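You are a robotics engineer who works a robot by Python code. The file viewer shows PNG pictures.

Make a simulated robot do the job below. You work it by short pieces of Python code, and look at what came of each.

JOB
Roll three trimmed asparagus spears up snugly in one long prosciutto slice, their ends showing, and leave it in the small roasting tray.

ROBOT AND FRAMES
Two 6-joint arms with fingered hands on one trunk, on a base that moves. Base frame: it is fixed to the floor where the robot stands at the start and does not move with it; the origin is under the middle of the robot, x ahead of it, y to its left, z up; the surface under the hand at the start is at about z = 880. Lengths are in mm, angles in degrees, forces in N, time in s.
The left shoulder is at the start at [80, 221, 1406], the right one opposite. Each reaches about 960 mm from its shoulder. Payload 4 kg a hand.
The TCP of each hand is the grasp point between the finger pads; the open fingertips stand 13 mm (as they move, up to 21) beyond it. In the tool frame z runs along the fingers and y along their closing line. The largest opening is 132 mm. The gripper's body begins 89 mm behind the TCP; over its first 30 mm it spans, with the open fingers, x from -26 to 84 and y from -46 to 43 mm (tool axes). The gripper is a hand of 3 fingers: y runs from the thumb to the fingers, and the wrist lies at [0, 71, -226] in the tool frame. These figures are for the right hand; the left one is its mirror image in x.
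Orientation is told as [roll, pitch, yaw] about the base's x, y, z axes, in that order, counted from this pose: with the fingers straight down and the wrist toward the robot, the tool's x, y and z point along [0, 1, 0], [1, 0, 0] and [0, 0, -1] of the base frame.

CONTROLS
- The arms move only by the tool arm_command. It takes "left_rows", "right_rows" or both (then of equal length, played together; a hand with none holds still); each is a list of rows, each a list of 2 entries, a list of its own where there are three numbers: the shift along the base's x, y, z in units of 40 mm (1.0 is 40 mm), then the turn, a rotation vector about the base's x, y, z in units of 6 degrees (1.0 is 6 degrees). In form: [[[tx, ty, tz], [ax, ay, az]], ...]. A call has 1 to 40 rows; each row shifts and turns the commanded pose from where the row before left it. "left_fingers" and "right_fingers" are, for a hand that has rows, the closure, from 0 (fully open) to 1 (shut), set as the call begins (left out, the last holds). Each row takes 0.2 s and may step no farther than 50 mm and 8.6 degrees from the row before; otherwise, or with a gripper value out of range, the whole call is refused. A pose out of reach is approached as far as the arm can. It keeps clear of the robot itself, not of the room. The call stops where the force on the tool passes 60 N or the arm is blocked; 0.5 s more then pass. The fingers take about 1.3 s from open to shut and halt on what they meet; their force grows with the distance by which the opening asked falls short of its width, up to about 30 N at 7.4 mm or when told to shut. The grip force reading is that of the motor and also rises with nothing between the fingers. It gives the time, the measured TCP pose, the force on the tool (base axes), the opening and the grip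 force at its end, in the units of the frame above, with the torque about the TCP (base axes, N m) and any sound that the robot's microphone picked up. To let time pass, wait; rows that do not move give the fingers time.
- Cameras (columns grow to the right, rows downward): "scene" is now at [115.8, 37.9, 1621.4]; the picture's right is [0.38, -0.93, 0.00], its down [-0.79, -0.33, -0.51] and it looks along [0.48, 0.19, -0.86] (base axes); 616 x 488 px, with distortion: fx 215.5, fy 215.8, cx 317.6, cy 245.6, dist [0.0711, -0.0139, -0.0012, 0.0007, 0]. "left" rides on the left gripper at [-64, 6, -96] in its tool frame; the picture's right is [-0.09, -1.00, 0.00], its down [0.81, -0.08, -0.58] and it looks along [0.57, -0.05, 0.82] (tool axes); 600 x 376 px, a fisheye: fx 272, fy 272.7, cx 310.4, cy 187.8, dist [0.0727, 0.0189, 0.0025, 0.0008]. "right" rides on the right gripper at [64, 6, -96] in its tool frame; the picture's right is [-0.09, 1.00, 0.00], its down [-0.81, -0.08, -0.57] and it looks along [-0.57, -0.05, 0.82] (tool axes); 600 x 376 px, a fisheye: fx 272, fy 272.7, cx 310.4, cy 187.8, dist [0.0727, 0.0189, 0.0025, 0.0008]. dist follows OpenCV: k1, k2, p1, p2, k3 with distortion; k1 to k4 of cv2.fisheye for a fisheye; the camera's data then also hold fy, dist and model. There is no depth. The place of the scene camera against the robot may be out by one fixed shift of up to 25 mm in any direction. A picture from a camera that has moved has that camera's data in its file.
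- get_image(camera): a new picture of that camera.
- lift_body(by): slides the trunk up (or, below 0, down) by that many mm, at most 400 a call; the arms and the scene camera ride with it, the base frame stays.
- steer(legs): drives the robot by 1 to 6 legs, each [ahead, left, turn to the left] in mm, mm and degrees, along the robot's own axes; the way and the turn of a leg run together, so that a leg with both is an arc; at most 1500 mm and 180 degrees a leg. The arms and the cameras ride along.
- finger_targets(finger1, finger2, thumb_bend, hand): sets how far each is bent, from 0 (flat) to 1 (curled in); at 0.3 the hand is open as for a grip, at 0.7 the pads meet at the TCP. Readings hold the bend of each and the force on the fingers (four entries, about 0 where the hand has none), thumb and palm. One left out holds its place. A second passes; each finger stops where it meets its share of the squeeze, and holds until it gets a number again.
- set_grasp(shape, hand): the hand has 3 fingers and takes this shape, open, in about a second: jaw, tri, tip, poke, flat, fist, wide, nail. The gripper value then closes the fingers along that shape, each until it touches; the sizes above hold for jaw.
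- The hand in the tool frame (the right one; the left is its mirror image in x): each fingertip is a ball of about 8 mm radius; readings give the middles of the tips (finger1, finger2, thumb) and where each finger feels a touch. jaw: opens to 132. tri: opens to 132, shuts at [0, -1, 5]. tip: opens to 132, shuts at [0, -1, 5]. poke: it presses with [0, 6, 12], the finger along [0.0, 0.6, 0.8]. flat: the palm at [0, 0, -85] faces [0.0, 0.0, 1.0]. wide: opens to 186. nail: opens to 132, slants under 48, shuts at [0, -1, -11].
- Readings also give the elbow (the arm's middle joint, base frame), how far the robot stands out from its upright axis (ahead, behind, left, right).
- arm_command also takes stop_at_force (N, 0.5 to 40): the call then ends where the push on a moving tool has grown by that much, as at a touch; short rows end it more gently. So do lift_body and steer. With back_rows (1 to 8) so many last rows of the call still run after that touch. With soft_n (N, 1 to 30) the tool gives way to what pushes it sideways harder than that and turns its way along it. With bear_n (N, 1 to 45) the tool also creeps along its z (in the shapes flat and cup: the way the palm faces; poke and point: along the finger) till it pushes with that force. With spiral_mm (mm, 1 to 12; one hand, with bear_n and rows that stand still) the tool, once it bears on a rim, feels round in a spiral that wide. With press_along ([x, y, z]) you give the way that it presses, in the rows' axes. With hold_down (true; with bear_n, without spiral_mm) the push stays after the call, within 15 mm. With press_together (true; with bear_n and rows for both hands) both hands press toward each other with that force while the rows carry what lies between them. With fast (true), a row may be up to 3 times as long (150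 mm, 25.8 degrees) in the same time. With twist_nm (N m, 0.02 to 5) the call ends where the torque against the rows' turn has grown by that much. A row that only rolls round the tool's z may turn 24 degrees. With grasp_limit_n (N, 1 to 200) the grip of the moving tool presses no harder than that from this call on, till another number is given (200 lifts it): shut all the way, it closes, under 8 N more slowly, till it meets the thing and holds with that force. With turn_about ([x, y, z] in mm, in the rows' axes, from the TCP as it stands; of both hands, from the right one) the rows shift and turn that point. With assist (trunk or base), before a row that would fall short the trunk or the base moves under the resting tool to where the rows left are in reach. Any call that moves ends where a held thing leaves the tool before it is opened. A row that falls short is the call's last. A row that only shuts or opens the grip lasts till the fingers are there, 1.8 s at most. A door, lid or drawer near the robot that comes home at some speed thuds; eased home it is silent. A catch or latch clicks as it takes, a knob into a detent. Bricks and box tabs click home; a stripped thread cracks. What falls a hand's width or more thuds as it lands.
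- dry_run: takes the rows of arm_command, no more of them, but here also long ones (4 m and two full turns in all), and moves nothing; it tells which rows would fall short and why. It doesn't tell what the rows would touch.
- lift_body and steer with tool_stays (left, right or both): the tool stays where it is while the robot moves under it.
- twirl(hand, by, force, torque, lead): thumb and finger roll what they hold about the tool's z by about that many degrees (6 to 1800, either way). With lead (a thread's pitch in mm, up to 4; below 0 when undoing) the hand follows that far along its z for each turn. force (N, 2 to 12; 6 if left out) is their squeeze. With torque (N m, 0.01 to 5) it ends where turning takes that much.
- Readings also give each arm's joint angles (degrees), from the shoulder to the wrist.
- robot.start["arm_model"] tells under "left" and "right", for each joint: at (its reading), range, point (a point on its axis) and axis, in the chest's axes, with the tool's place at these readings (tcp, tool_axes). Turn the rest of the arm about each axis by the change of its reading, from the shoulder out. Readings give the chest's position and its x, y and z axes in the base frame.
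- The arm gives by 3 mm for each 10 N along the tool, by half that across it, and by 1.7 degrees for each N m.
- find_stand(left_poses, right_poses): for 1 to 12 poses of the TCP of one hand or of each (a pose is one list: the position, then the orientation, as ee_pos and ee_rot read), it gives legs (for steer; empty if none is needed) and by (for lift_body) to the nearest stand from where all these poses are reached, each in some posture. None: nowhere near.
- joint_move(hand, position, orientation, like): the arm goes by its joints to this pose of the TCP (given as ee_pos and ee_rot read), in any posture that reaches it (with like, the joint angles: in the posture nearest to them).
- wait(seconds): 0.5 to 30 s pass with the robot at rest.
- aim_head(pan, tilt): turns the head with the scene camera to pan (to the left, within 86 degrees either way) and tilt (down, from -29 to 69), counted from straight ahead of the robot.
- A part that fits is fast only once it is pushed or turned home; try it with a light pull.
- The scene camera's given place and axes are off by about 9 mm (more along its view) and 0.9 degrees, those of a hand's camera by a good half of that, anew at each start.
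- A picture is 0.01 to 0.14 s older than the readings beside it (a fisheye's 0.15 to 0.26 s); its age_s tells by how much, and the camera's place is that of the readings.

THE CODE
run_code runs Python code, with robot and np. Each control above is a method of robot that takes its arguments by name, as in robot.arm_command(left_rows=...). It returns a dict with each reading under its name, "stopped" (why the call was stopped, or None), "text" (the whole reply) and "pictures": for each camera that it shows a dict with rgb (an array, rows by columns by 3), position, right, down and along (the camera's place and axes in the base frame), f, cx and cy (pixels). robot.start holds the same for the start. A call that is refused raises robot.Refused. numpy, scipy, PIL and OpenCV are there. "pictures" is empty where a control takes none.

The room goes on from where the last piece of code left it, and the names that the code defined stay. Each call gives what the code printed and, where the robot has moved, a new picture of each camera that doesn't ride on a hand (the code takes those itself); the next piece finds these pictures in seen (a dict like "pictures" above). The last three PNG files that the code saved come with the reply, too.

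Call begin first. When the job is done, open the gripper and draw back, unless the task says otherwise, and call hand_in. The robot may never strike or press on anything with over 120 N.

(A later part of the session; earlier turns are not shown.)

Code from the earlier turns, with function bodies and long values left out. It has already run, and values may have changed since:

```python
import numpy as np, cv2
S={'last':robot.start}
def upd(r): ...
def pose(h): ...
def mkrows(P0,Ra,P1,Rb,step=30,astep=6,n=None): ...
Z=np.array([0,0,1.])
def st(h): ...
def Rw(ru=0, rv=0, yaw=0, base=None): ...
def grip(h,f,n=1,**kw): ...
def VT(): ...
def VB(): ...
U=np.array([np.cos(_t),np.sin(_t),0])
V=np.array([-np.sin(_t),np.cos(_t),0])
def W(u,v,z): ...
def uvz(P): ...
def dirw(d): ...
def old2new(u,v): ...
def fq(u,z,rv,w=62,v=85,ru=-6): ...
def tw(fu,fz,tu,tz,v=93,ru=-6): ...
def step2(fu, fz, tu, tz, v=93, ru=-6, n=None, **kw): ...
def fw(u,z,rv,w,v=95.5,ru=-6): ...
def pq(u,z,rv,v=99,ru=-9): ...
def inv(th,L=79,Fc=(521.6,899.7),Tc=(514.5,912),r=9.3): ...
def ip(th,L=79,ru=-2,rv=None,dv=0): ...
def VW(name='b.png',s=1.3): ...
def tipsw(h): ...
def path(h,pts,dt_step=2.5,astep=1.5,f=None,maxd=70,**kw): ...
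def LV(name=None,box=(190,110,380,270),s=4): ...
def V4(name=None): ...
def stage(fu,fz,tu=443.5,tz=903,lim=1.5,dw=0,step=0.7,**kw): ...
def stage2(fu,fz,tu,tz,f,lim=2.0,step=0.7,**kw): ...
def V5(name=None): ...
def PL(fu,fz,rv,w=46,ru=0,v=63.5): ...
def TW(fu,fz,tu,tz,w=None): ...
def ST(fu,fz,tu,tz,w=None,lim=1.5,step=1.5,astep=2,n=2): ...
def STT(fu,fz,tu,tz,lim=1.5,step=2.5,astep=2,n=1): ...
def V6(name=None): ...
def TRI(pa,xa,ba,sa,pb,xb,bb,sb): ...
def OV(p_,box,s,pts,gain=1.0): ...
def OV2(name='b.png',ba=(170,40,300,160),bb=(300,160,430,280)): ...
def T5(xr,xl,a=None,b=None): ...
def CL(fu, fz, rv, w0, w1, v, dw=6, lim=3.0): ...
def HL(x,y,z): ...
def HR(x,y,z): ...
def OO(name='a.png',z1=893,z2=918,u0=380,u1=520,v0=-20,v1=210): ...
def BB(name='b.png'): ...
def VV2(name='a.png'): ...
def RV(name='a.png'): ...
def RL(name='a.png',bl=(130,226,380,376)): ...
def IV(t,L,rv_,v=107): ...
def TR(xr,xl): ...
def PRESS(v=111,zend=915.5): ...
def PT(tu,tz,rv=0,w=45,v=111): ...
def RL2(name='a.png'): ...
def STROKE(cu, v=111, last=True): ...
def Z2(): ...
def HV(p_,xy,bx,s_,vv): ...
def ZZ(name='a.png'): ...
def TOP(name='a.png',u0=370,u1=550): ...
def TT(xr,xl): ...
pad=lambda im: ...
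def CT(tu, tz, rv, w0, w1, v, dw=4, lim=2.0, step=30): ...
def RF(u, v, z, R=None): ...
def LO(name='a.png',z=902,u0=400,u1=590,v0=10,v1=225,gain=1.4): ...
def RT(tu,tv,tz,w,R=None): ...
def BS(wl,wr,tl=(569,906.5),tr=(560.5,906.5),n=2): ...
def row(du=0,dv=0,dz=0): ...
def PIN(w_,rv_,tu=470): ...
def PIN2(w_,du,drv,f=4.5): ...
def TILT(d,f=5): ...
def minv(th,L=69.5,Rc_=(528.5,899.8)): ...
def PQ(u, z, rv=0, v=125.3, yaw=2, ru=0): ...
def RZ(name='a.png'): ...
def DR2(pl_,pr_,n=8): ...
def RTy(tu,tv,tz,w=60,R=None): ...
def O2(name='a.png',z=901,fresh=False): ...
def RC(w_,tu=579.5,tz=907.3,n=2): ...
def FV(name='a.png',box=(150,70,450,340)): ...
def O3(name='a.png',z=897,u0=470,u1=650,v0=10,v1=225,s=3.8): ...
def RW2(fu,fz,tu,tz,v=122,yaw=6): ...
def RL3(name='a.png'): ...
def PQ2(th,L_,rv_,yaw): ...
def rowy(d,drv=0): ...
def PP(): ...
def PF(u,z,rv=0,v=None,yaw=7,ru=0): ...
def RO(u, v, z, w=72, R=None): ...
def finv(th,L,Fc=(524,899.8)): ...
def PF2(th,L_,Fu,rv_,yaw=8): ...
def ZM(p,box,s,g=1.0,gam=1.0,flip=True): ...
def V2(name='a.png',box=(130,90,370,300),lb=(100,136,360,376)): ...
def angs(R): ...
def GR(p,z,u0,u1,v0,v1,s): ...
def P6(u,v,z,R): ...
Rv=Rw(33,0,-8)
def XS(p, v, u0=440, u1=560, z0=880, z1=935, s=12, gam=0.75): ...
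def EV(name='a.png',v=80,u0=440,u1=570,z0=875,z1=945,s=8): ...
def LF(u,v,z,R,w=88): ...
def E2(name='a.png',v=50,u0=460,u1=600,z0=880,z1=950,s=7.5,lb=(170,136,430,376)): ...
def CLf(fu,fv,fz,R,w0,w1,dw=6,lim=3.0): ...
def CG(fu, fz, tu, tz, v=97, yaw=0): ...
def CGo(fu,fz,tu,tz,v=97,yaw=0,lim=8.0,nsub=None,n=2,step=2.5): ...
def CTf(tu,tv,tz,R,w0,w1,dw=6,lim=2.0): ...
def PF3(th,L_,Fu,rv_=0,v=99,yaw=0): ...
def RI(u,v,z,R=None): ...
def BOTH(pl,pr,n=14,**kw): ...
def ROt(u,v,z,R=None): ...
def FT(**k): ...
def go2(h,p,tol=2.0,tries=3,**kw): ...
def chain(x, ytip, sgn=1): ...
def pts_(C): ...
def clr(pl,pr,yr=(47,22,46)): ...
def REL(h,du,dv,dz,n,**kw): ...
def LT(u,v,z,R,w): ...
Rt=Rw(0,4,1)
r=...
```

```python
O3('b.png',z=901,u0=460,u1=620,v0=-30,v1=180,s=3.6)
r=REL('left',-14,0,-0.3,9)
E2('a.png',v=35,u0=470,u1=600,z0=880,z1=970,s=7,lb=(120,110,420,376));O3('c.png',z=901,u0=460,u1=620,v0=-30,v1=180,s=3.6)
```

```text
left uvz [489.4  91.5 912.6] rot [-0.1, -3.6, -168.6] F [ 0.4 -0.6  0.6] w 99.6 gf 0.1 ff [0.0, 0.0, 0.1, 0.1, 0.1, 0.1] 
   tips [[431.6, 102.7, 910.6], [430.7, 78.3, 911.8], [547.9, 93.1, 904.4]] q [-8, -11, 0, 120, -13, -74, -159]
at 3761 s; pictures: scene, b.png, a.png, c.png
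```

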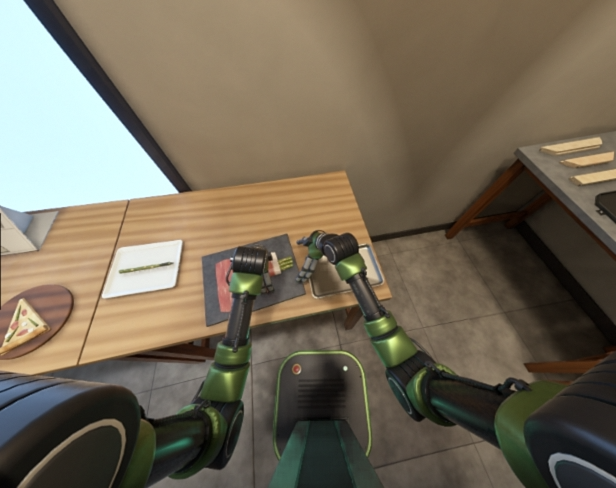

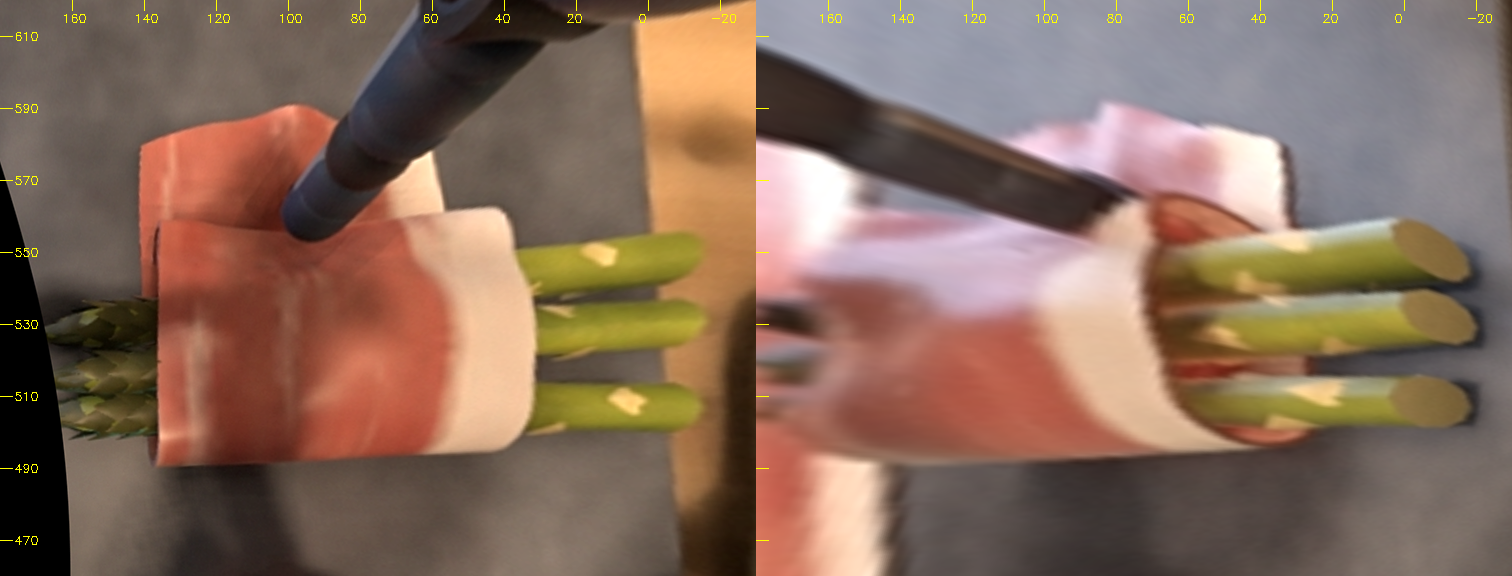

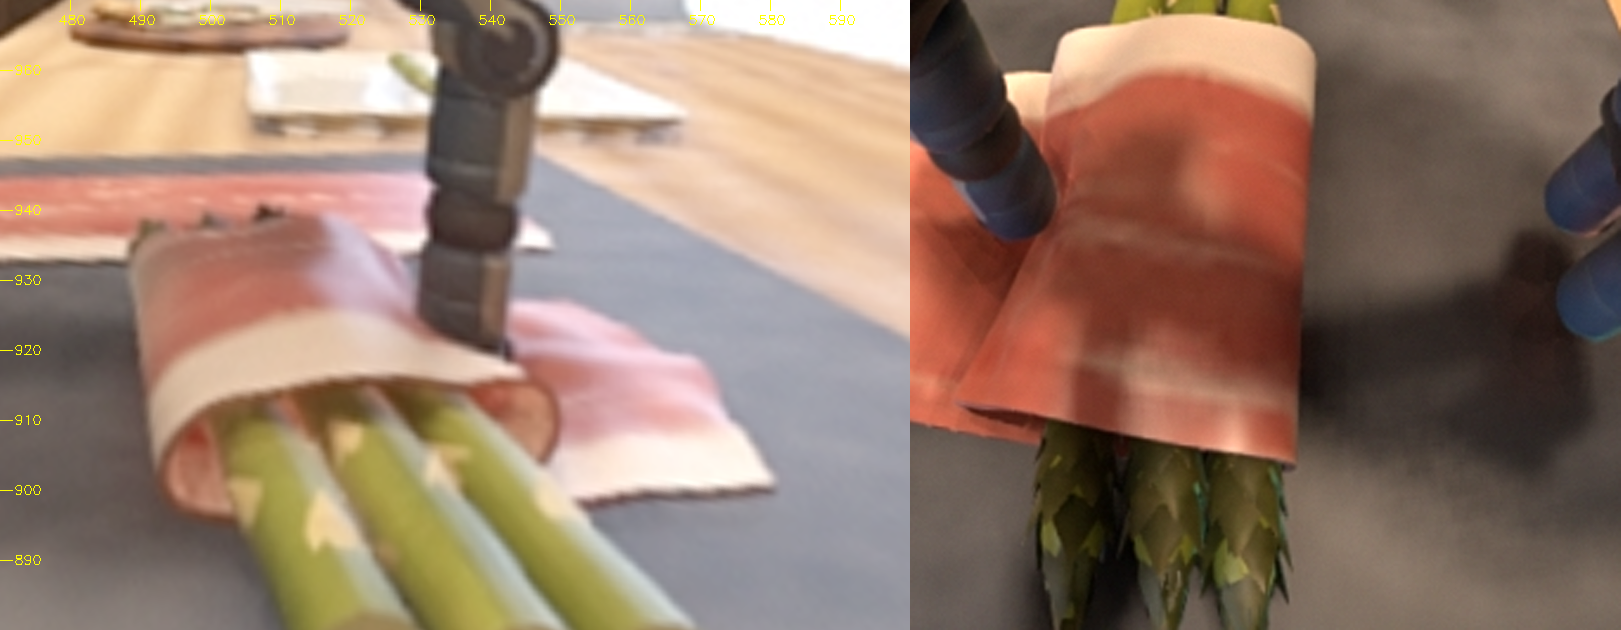

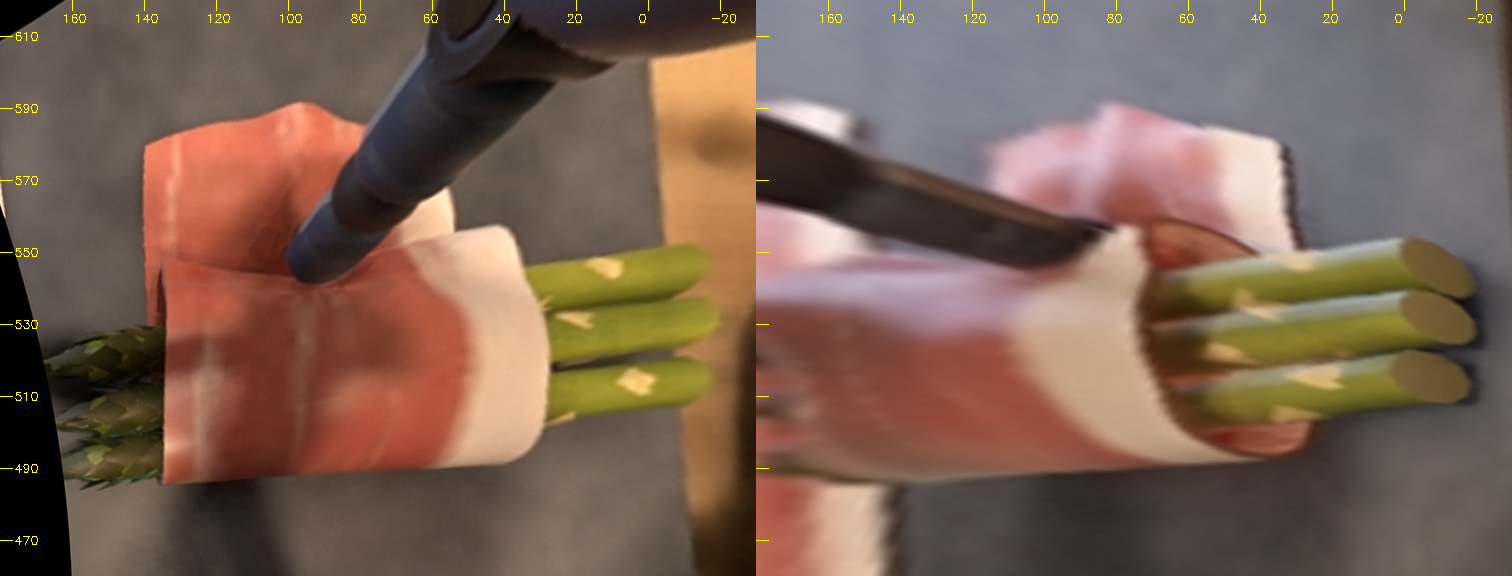

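```python
Rq=Rw(30,7,-8)
def RT(u,v,z,R):
    t=np.array(S['last']['right_fingertips'][2]); return (*uvz(W(u,v,z)-R@t),R)
p1=RT(572,5,930,Rq); p2=RT(570,5,903.5,Rq)
for p in (p1,p2):
    print(np.round([uvz(W(*p[:3])+Rq@np.array(t)) for t in S['last']['right_fingertips']],1))
d=robot.dry_run(right_rows=mkrows(*pose('right'),W(*p1[:3]),Rq,30,8)+mkrows(W(*p1[:3]),Rq,W(*p2[:3]),Rq,30,8)); print(d['text'][:400])
```

```text
[[422.6  15.7 941.5]
 [426.5  36.9 953.2]
 [572.    5.  930. ]]
[[420.6  15.7 915. ]
 [424.5  36.9 926.7]
 [570.    5.  903.5]]
every row is in reach
right fingertips at the last pose, as now bent (base frame): [[383.0, 159.0, 916.0], [383.0, 180.0, 928.0], [532.0, 176.0, 905.0]]
at 3761 s; pictures: scene
```

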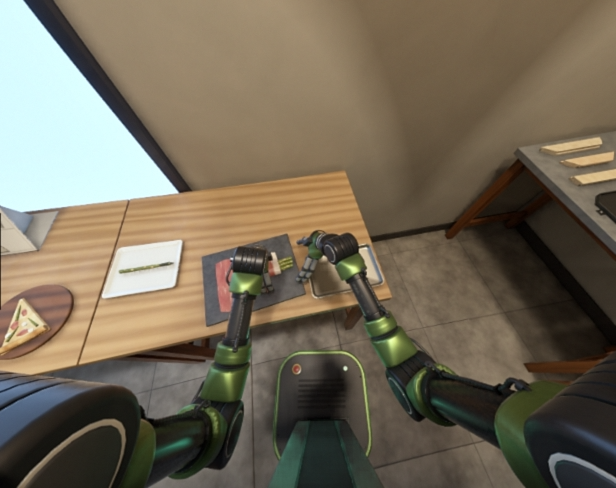

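```python
r=path('right',[p1],dt_step=4,astep=2)
r=path('right',[p2],dt_step=2,stop_at_force=3); print(r['stopped'])
r=REL('right',-18,0,0,10)
E2('a.png',v=35,u0=470,u1=600,z0=880,z1=970,s=7,lb=(120,110,420,376));O3('c.png',z=901,u0=460,u1=620,v0=-30,v1=180,s=3.6)
```

```text
right uvz [496.2  14.7 944. ] rot [-29.7, -6.8, -177.6] F [-0.1 -0.1  0.3] w 131.1 gf 0.0 ff [0.0, 0.0, 0.0, 0.1, 0.0, 0.1] 
   tips [[422.1, 16.9, 942.5], [426.0, 38.2, 954.1], [571.4, 6.0, 931.5]] q [-34, 5, 0, 104, 4, -66, -138] 
right uvz [495.1  13.9 915.8] rot [-30.2, -6.8, -177.4] F [-1.1 -0.6  0.6] w 131.1 gf 0.1 ff [0.1, 0.1, 0.1, 0.0, 0.0, 0.0] 
   tips [[421.0, 15.9, 914.2], [424.8, 37.1, 926.0], [570.4, 5.4, 903.3]] q [-34, 4, 0, 100, 4, -61, -139] 
None
right uvz [477.5  13.8 915.9] rot [-30.2, -6.8, -177.4] F [ 0.7 -0.3 -0.3] w 131.1 gf 0.1 ff [0.0, 0.0, 0.1, 0.0, 0.1, 0.0] 
   tips [[403.4, 15.8, 914.3], [407.2, 37.0, 926.1], [552.8, 5.4, 903.4]] q [-35, 1, 0, 103, 4, -62, -138]
at 3772 s; pictures: scene, a.png, c.png
```

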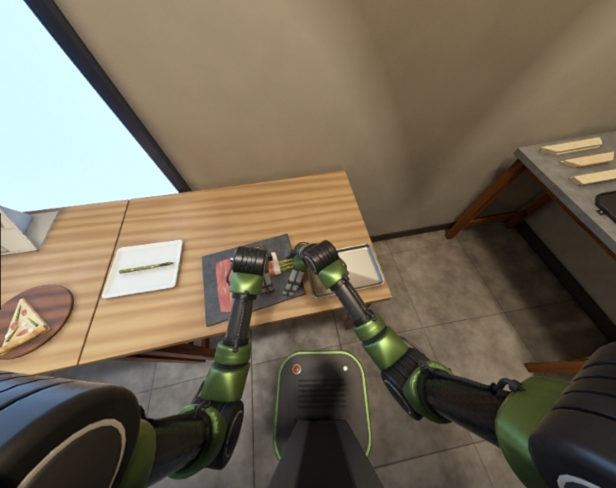

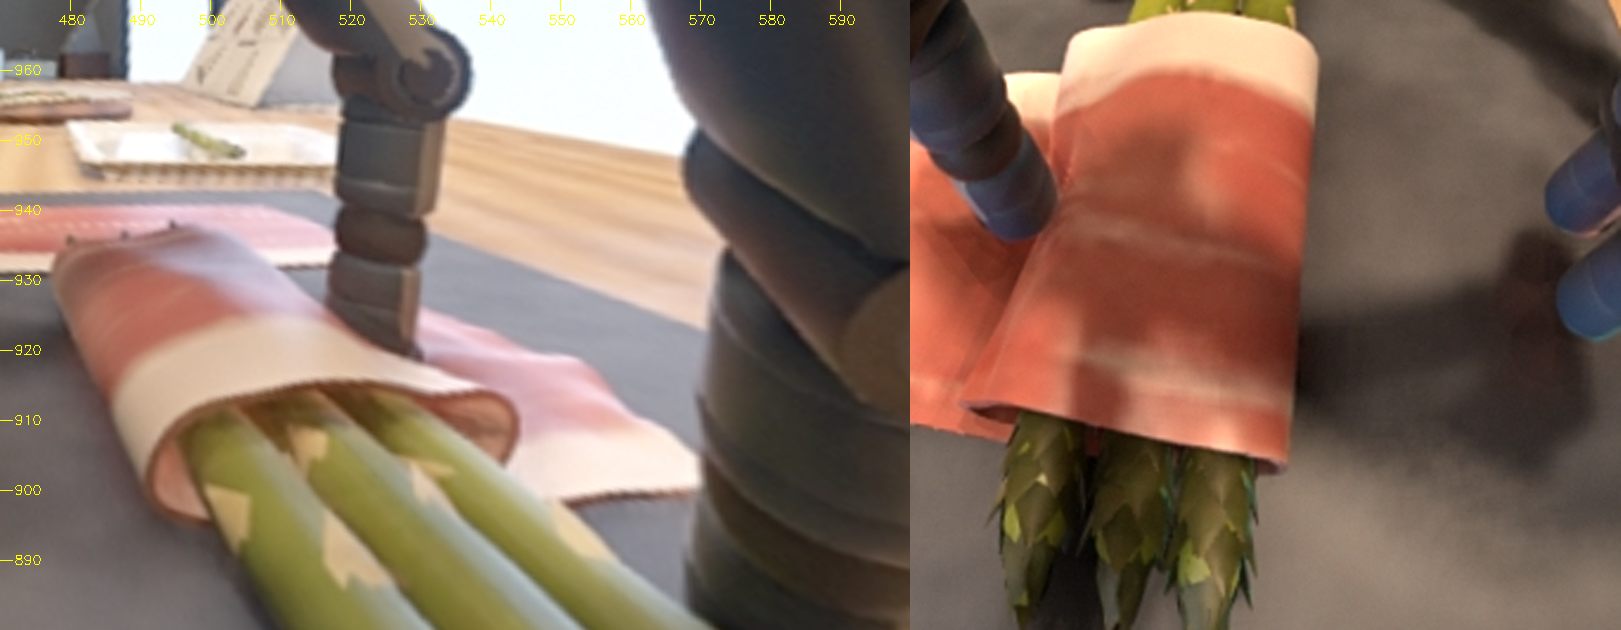

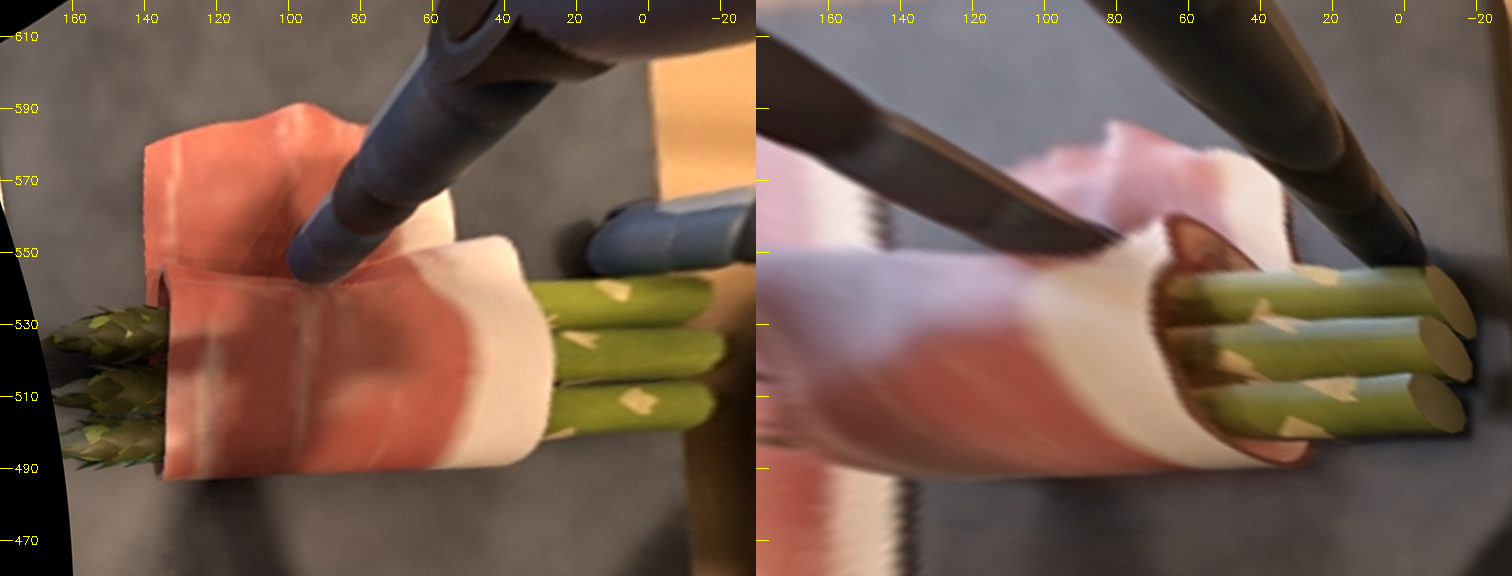

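```python
def REL2(dl,dr,n,**kw):
    a=(dl[0]*U+dl[1]*V+dl[2]*Z)/n/40; b=(dr[0]*U+dr[1]*V+dr[2]*Z)/n/40
    r=upd(robot.arm_command(left_rows=[[[float(x) for x in a],[0,0,0]]]*n,right_rows=[[[float(x) for x in b],[0,0,0]]]*n,**kw)); st('left'); st('right')
    if r['stopped']: print(r['stopped'])
    return r
r=REL2((-12,0,0),(-16,0,0),10)
E2('a.png',v=35,u0=460,u1=590,z0=880,z1=970,s=7,lb=(120,110,420,376));O3('c.png',z=901,u0=450,u1=610,v0=-30,v1=180,s=3.6)
```

```text
left uvz [477.4  90.4 912.3] rot [0.1, -3.6, -168.9] F [ 1.1 -0.4  1.6] w 99.6 gf 0.0 ff [0.1, 0.0, 0.1, 0.1, 0.1, 0.0] 
   tips [[419.7, 101.9, 910.3], [418.6, 77.5, 911.5], [535.9, 91.7, 904.1]] q [-9, -13, 0, 121, -13, -74, -158] 
right uvz [462.4  14.6 916.3] rot [-30.2, -6.8, -177.4] F [-0.4  0.5  0.6] w 130.6 gf 0.2 ff [0.0, 0.0, 0.0, 0.1, 0.3, 0.0] 
   tips [[388.3, 16.7, 914.7], [392.1, 37.9, 926.5], [535.5, 6.8, 904.1]] q [-36, -1, 0, 105, 3, -62, -137]
at 3776 s; pictures: scene, a.png, c.png
```

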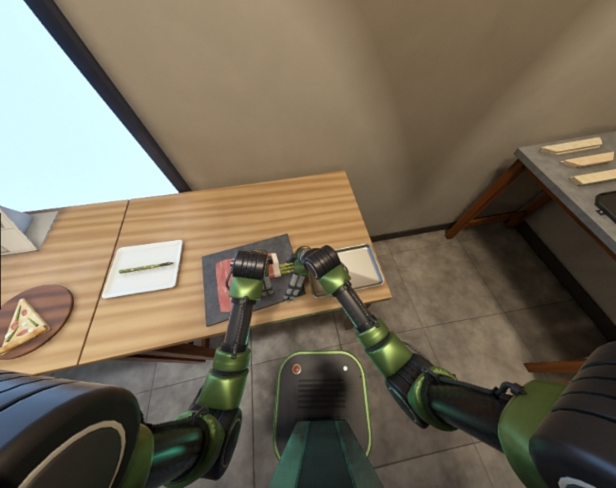

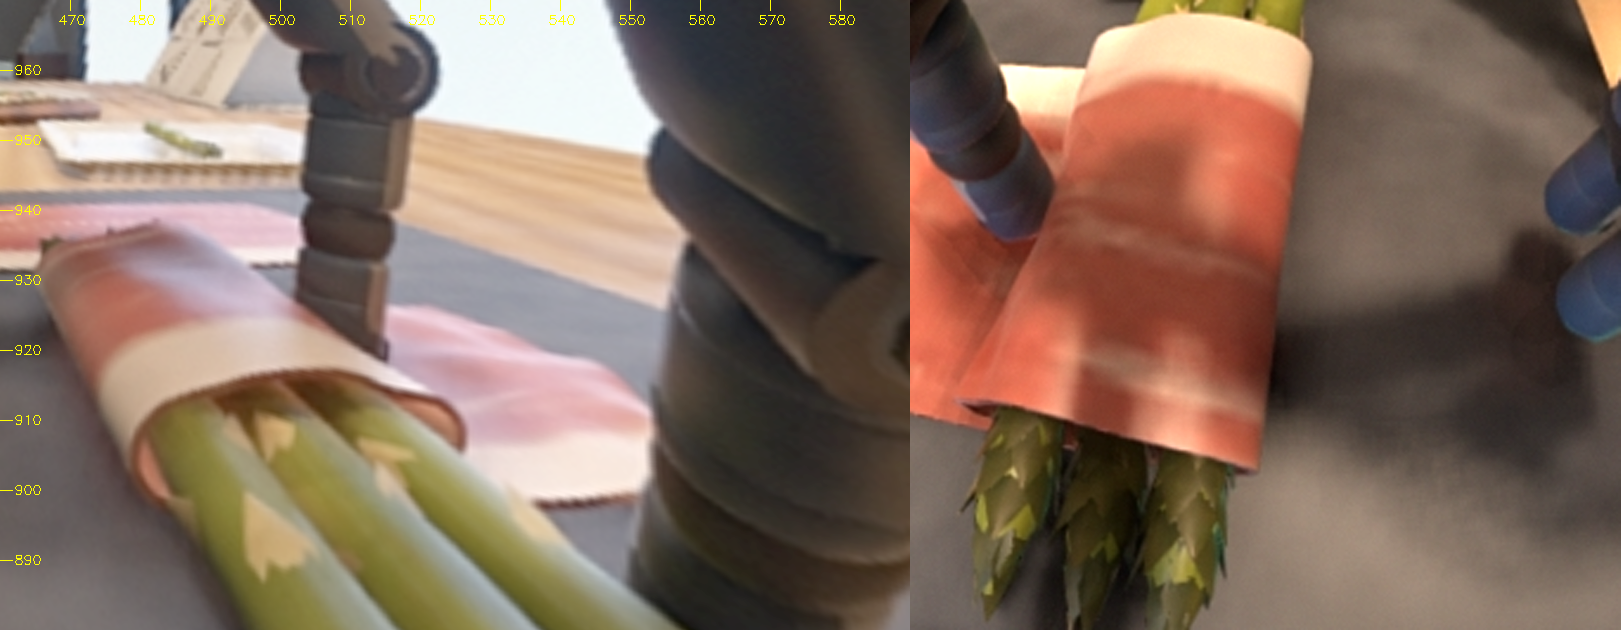

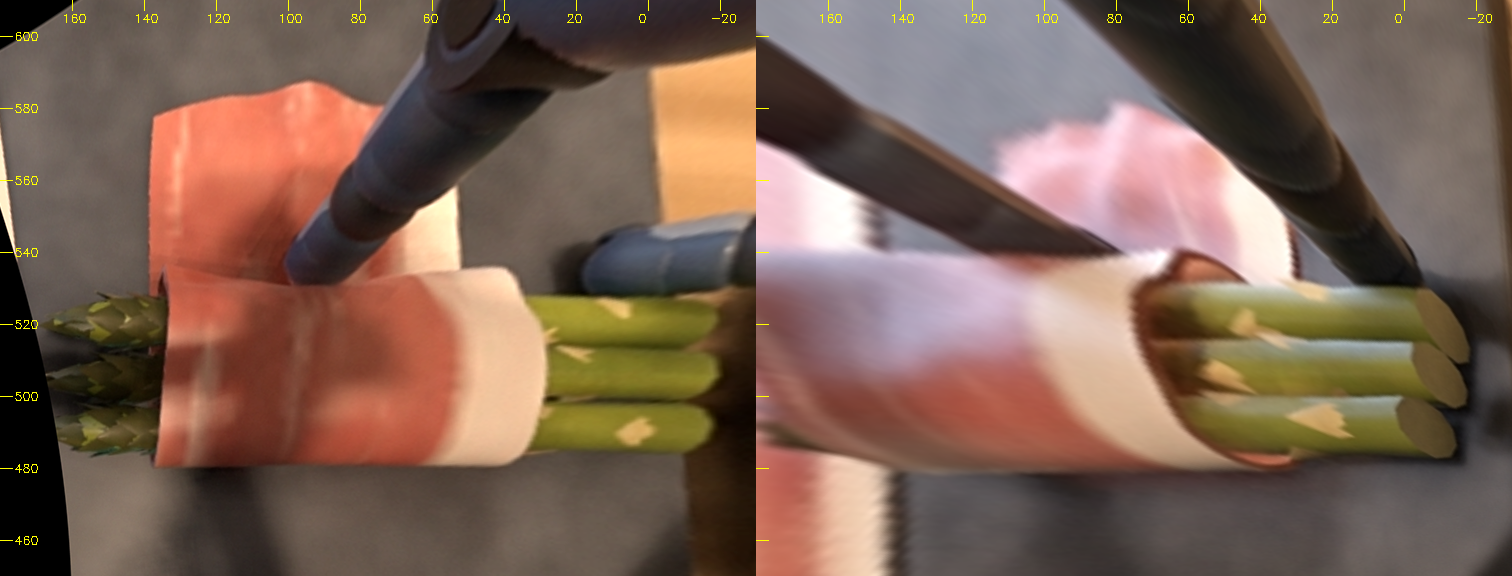

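```python
r=REL('right',8,0,0,3)
r=REL('right',10,-15,25,6)
r=path('right',[(510,-42,936,Rv)],dt_step=4,astep=2)
E2('a.png',v=33,u0=460,u1=590,z0=880,z1=970,s=7,lb=(120,110,420,376))
r=REL('left',5,0,1,3)
r=REL('left',0,0,21,6)
E2('b.png',v=33,u0=460,u1=590,z0=880,z1=970,s=7,lb=(120,110,420,376));O3('c.png',z=901,u0=450,u1=610,v0=-30,v1=180,s=3.6)
```

```text
right uvz [468.4  14.5 915.7] rot [-30.2, -6.8, -177.4] F [ 0.4 -0.8  0.9] w 130.6 gf 0.1 ff [0.0, 0.0, 0.0, 0.0, 0.0, 0.0] 
   tips [[394.3, 16.6, 914.1], [398.1, 37.8, 925.9], [541.5, 6.7, 903.5]] q [-35, 0, 0, 104, 3, -62, -137] 
right uvz [479.1  -1.2 940. ] rot [-30.2, -6.7, -177.4] F [-1.1  0.6  0.6] w 130.6 gf 0.0 ff [0.1, 0.0, 0.0, 0.0, 0.0, 0.1] 
   tips [[405.0, 0.9, 938.3], [408.8, 22.1, 950.1], [552.2, -9.0, 928.0]] q [-32, 1, 0, 107, 5, -66, -140] 
right uvz [509.  -43.8 938. ] rot [-33.0, -0.5, -177.2] F [-0.9 -0.4  0.1] w 130.6 gf 0.1 ff [0.0, 0.0, 0.1, 0.1, 0.1, 0.0] 
   tips [[435.6, -41.6, 928.0], [438.0, -20.9, 940.8], [583.1, -51.3, 934.1]] q [-25, 0, 0, 106, 12, -58, -149] 
left uvz [483.4  90.1 913.4] rot [-0.1, -3.7, -168.8] F [ 0.  -0.4  0.1] w 99.6 gf 0.0 ff [0.0, 0.0, 0.0, 0.0, 0.1, 0.1] 
   tips [[425.7, 101.5, 911.5], [424.7, 77.1, 912.7], [542.0, 91.5, 905.1]] q [-8, -12, 0, 121, -13, -75, -159] 
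left uvz [481.6  89.4 933.7] rot [0.1, -3.7, -168.7] F [-0.9  0.2  0.1] w 100.4 gf 0.1 ff [0.0, 0.0, 0.0, 0.1, 0.1, 0.0] 
   tips [[423.9, 100.7, 931.8], [423.0, 76.3, 933.0], [541.3, 90.6, 925.3]] q [-8, -12, 0, 124, -13, -78, -160]
at 3786 s; pictures: scene, a.png, b.png, c.png
```

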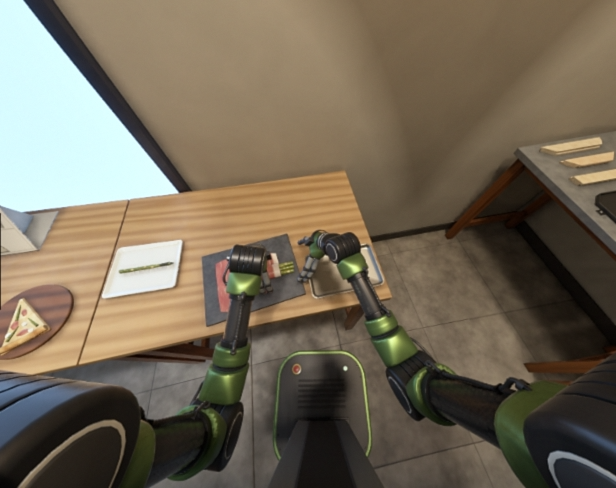

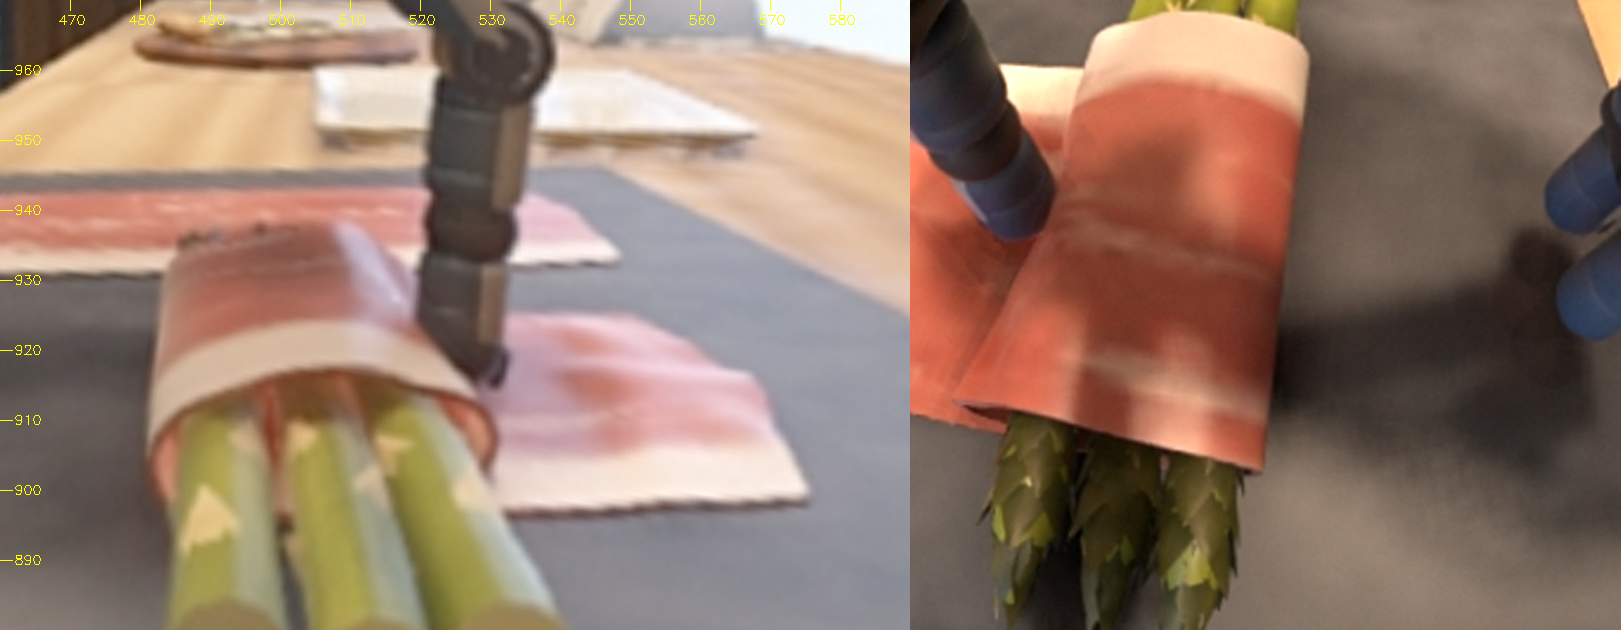

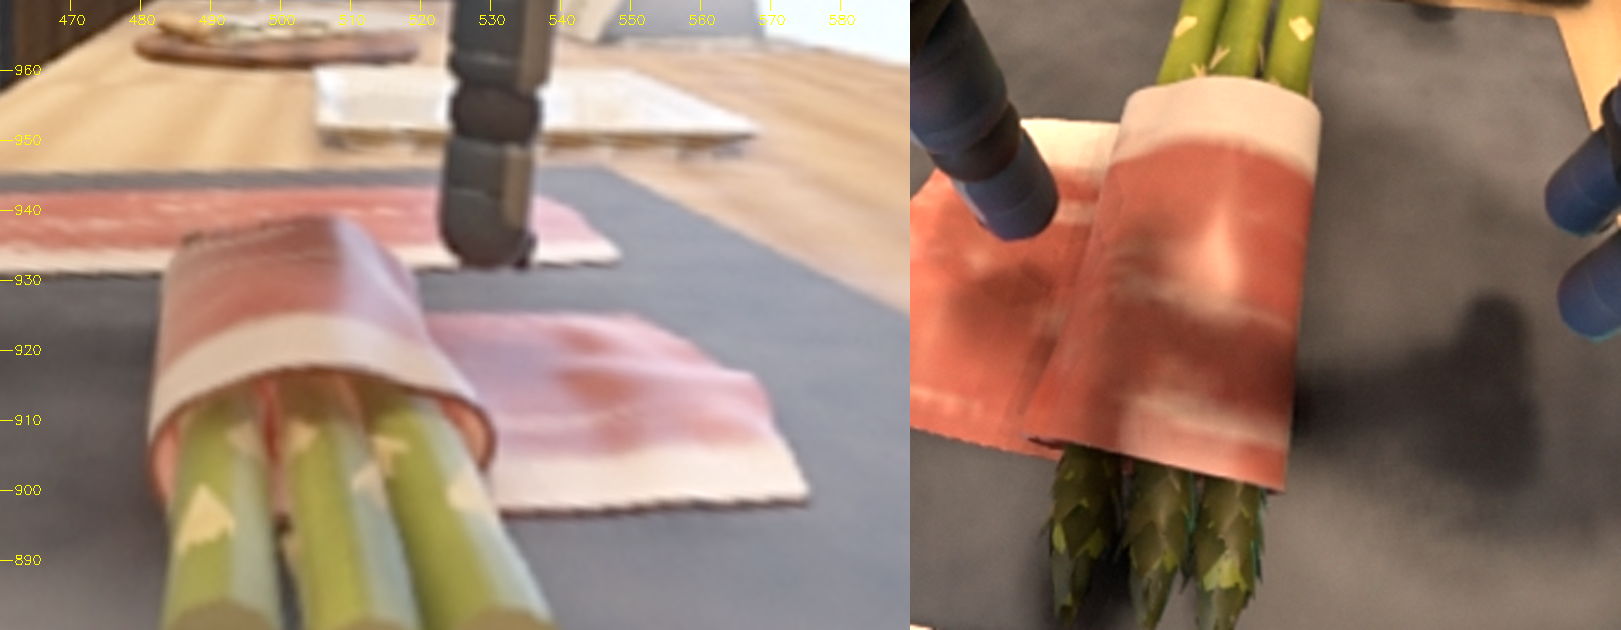

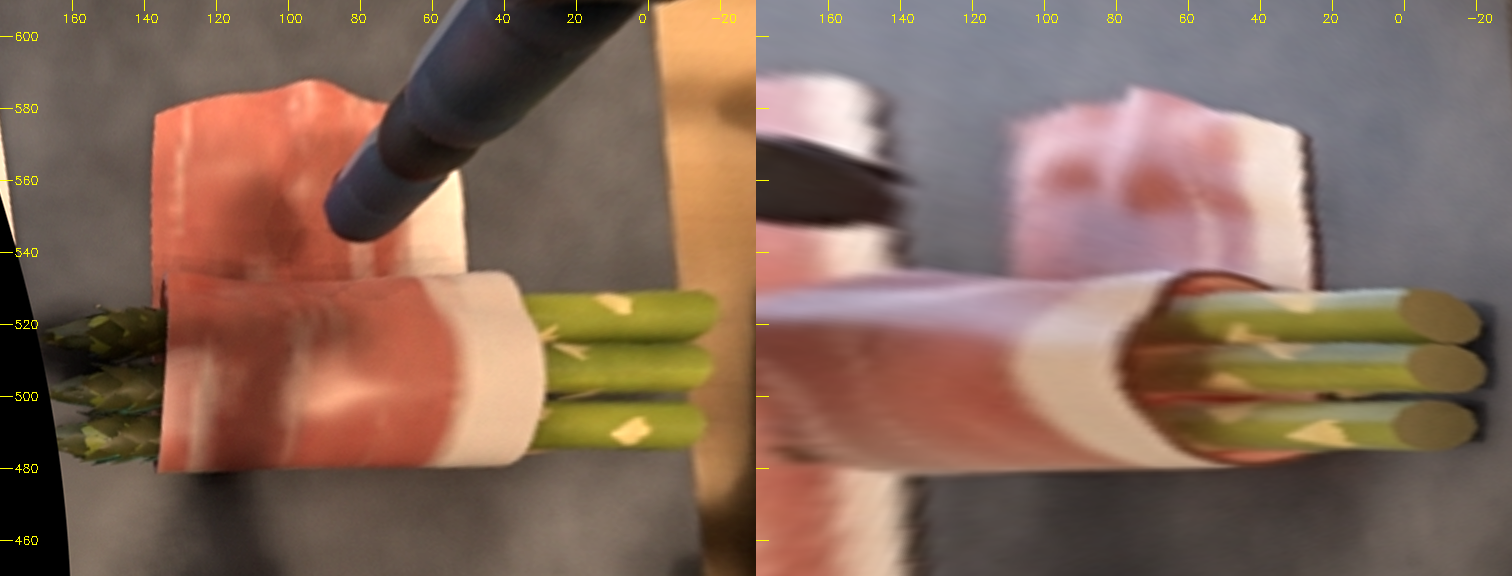

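```python
r=path('left',[LT(515,81,927,Rt,100)],dt_step=3)
r=path('left',[LT(515,81,917,Rt,100)],dt_step=1.5,stop_at_force=3); print(r['stopped'])
if r['left_ft_force'][2]<1.5: r=REL('left',0,0,-1.2,2)
r=REL('left',10,0.2,0.5,6)
E2('a.png',v=33,u0=460,u1=590,z0=880,z1=970,s=7,lb=(120,110,420,376))
if r['left_ft_force'][2]<7: r=REL('left',10,0.2,0,6)
E2('b.png',v=33,u0=460,u1=590,z0=880,z1=970,s=7,lb=(120,110,420,376))
```

```text
left uvz [457.9  80.  935.4] rot [-0.3, -4.2, -168.8] F [-0.1 -0.6  0.6] w 100.4 gf 0.1 ff [0.0, 0.1, 0.0, 0.1, 0.0, 0.0] 
   tips [[400.2, 91.5, 934.1], [399.2, 67.0, 935.1], [517.5, 81.2, 926.5]] q [-12, -14, 0, 126, -15, -79, -156] 
left uvz [458.2  81.2 928. ] rot [0.3, -3.7, -168.5] F [0.3 0.9 1.1] w 99.6 gf 0.0 ff [0.0, 0.1, 0.0, 0.0, 0.0, 0.1] 
   tips [[400.4, 92.3, 926.0], [399.5, 67.9, 927.4], [516.2, 82.9, 920.2]] q [-12, -15, 0, 126, -15, -77, -156] STOP stopped in row 8 (left hand): the force on the tool changed by as much as was asked; the commanded pose now lies on the row's line, as far along as the tool got
stopped in row 8 (left hand): the force on the tool changed by as much as was asked; the commanded pose now lies on the row's line, as far along as the tool got
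left uvz [457.   80.5 927.3] rot [0.2, -3.5, -168.5] F [1.5 0.2 2.7] w 98.7 gf 0.2 ff [0.0, 0.1, 0.0, 0.0, 0.0, 0.1] 
   tips [[399.3, 91.6, 925.2], [398.4, 67.2, 926.4], [515.0, 82.2, 919.7]] q [-12, -15, 0, 126, -15, -77, -155] 
left uvz [467.6  81.1 927.1] rot [0.2, -3.5, -168.4] F [-0.7  0.1  3.1] w 99.3 gf 0.1 ff [0.1, 0.0, 0.0, 0.0, 0.0, 0.0] 
   tips [[409.8, 92.1, 925.0], [409.0, 67.7, 926.2], [525.6, 82.9, 919.5]] q [-11, -14, 0, 124, -15, -77, -156] 
left uvz [476.7  82.2 926.8] rot [0.3, -3.8, -168.4] F [ 0.3 -0.3  0.6] w 97.8 gf 0.0 ff [0.0, 0.1, 0.0, 0.0, 0.1, 0.0] 
   tips [[419.0, 93.1, 924.9], [418.1, 68.7, 926.3], [535.1, 83.7, 919.4]] q [-10, -12, 0, 123, -14, -77, -157]
at 3796 s; pictures: scene, a.png, b.png
```

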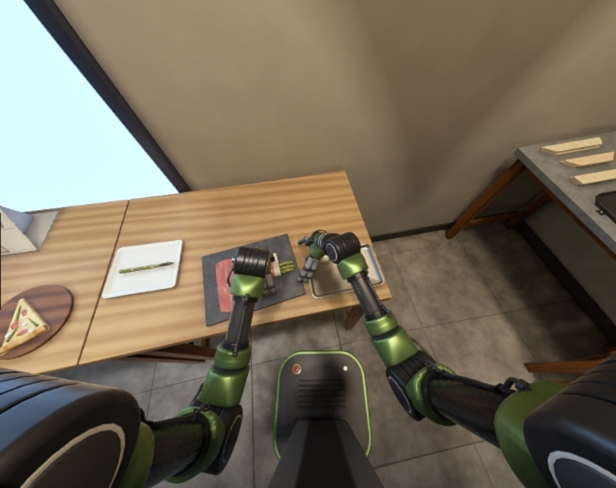

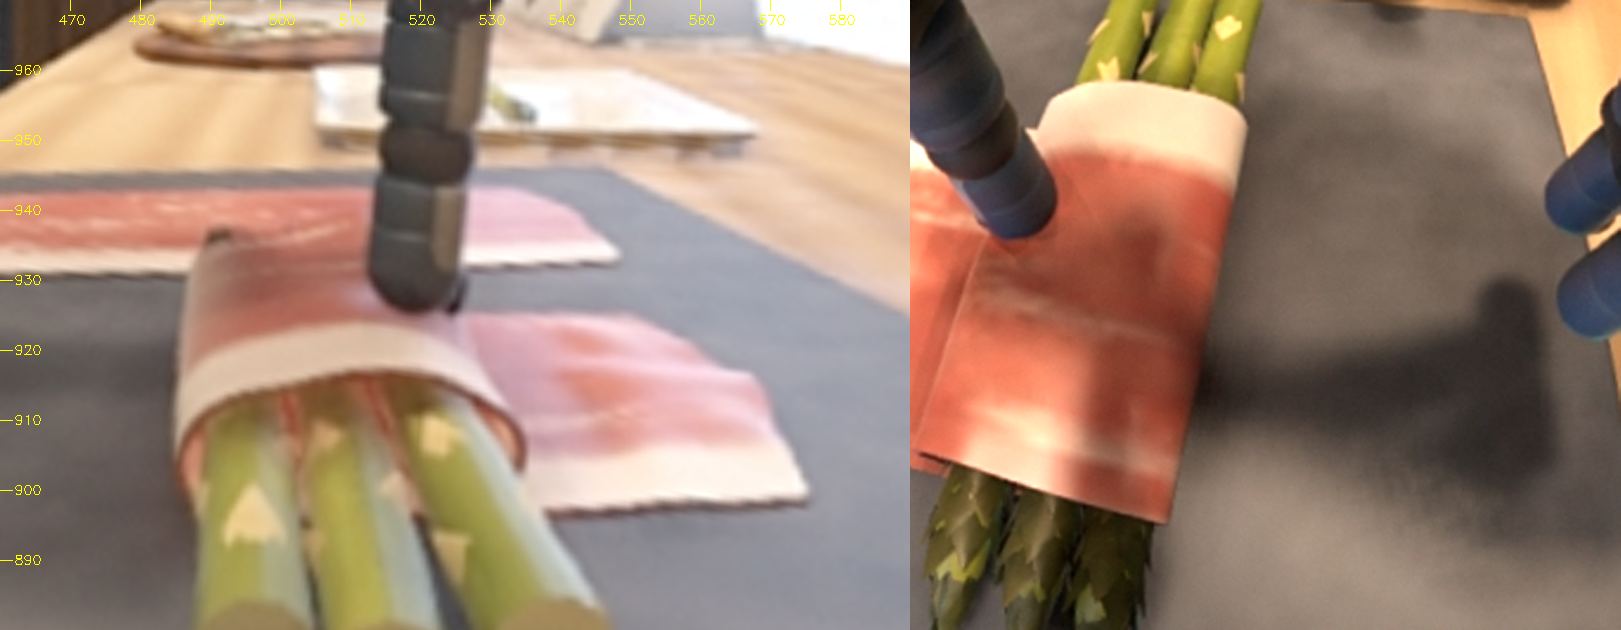

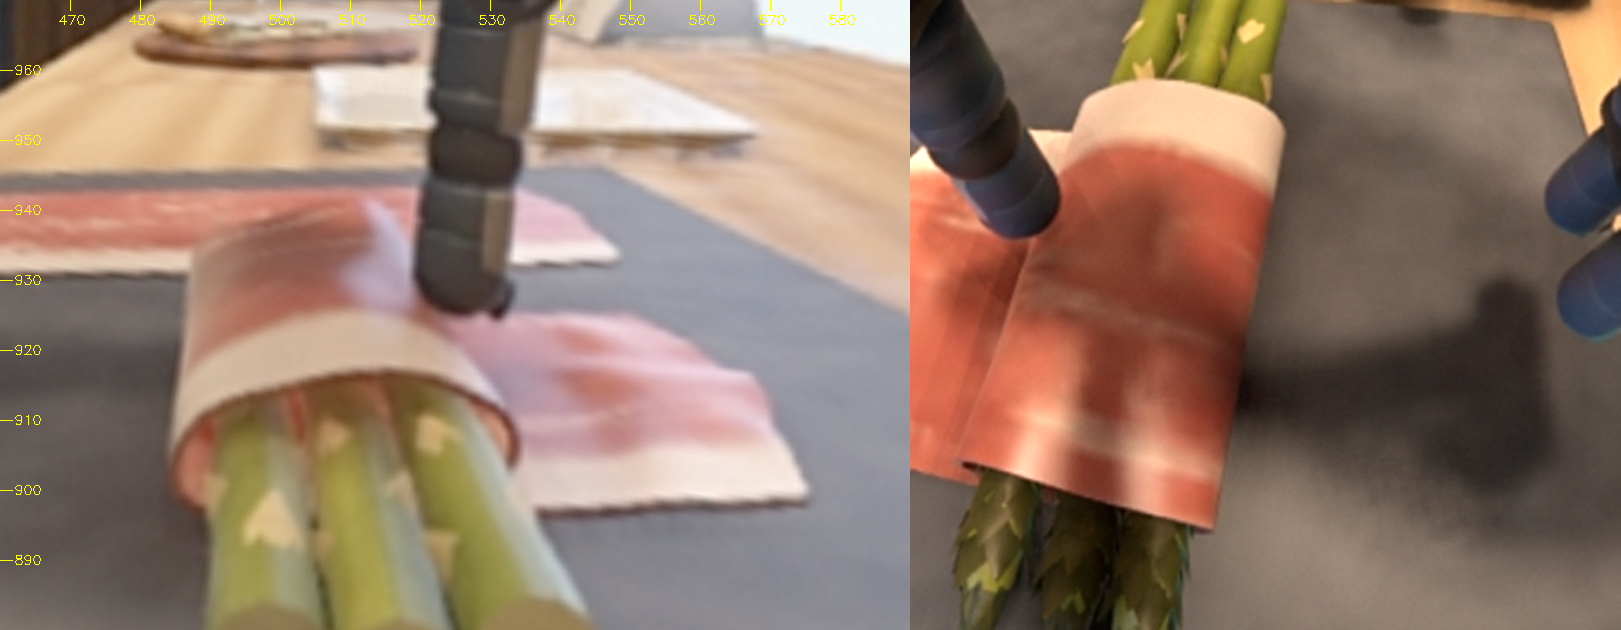

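```python
r=REL('left',0,0,22,5)
r=grip('left',0.0,n=2)
Rf=Rw(0,3,1)
r=path('left',[(540,80,948,Rf)],dt_step=5,astep=2)
r=path('left',[LF(516,80,930,Rf,131)],dt_step=4)
O3('c.png',z=903,u0=450,u1=610,v0=-30,v1=180,s=3.6)
r=path('left',[LF(516,80,915.5,Rf,131)],dt_step=1.2,stop_at_force=3); print(r['stopped'])
E2('a.png',v=33,u0=460,u1=590,z0=880,z1=970,s=7,lb=(250,110,550,376))
```

```text
left uvz [475.6  81.1 948.5] rot [0.3, -3.8, -168.4] F [ 0.  -0.4  0. ] w 97.4 gf 0.1 ff [0.0, 0.1, 0.0, 0.0, 0.1, 0.1] 
   tips [[417.9, 92.1, 946.6], [417.0, 67.7, 948.0], [534.0, 82.6, 941.1]] q [-10, -11, 0, 126, -14, -81, -158] 
left uvz [542.7  79.  949.4] rot [0.0, -3.3, -168.3] F [-1.1  0.9  0.7] w 131.3 gf 0.0 ff [0.0, 0.0, 0.0, 0.0, 0.0, 0.0] 
   tips [[468.1, 89.5, 948.4], [468.7, 65.7, 948.3], [616.3, 80.6, 940.2]] q [-7, -2, 0, 117, -12, -80, -161] 
left uvz [587.9  80.9 930.8] rot [0.0, -2.9, -168.4] F [ 0.5  0.5 -0.2] w 131.3 gf 0.0 ff [0.0, 0.0, 0.0, 0.1, 0.0, 0.0] 
   tips [[513.4, 91.6, 929.3], [513.9, 67.8, 929.2], [661.6, 82.4, 922.2]] q [-4, 4, 0, 108, -11, -76, -163] 
left uvz [590.7  82.  918.5] rot [0.1, -3.2, -169.0] F [-1.   0.6  3. ] w 131.5 gf 0.1 ff [0.1, 0.1, 0.0, 0.0, 0.0, 0.0] 
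   tips [[515.5, 93.0, 917.9], [515.5, 69.8, 917.8], [664.4, 82.7, 909.5]] q [-4, 4, 0, 105, -10, -74, -163] 
None
at 3808 s; pictures: scene, c.png, a.png
```

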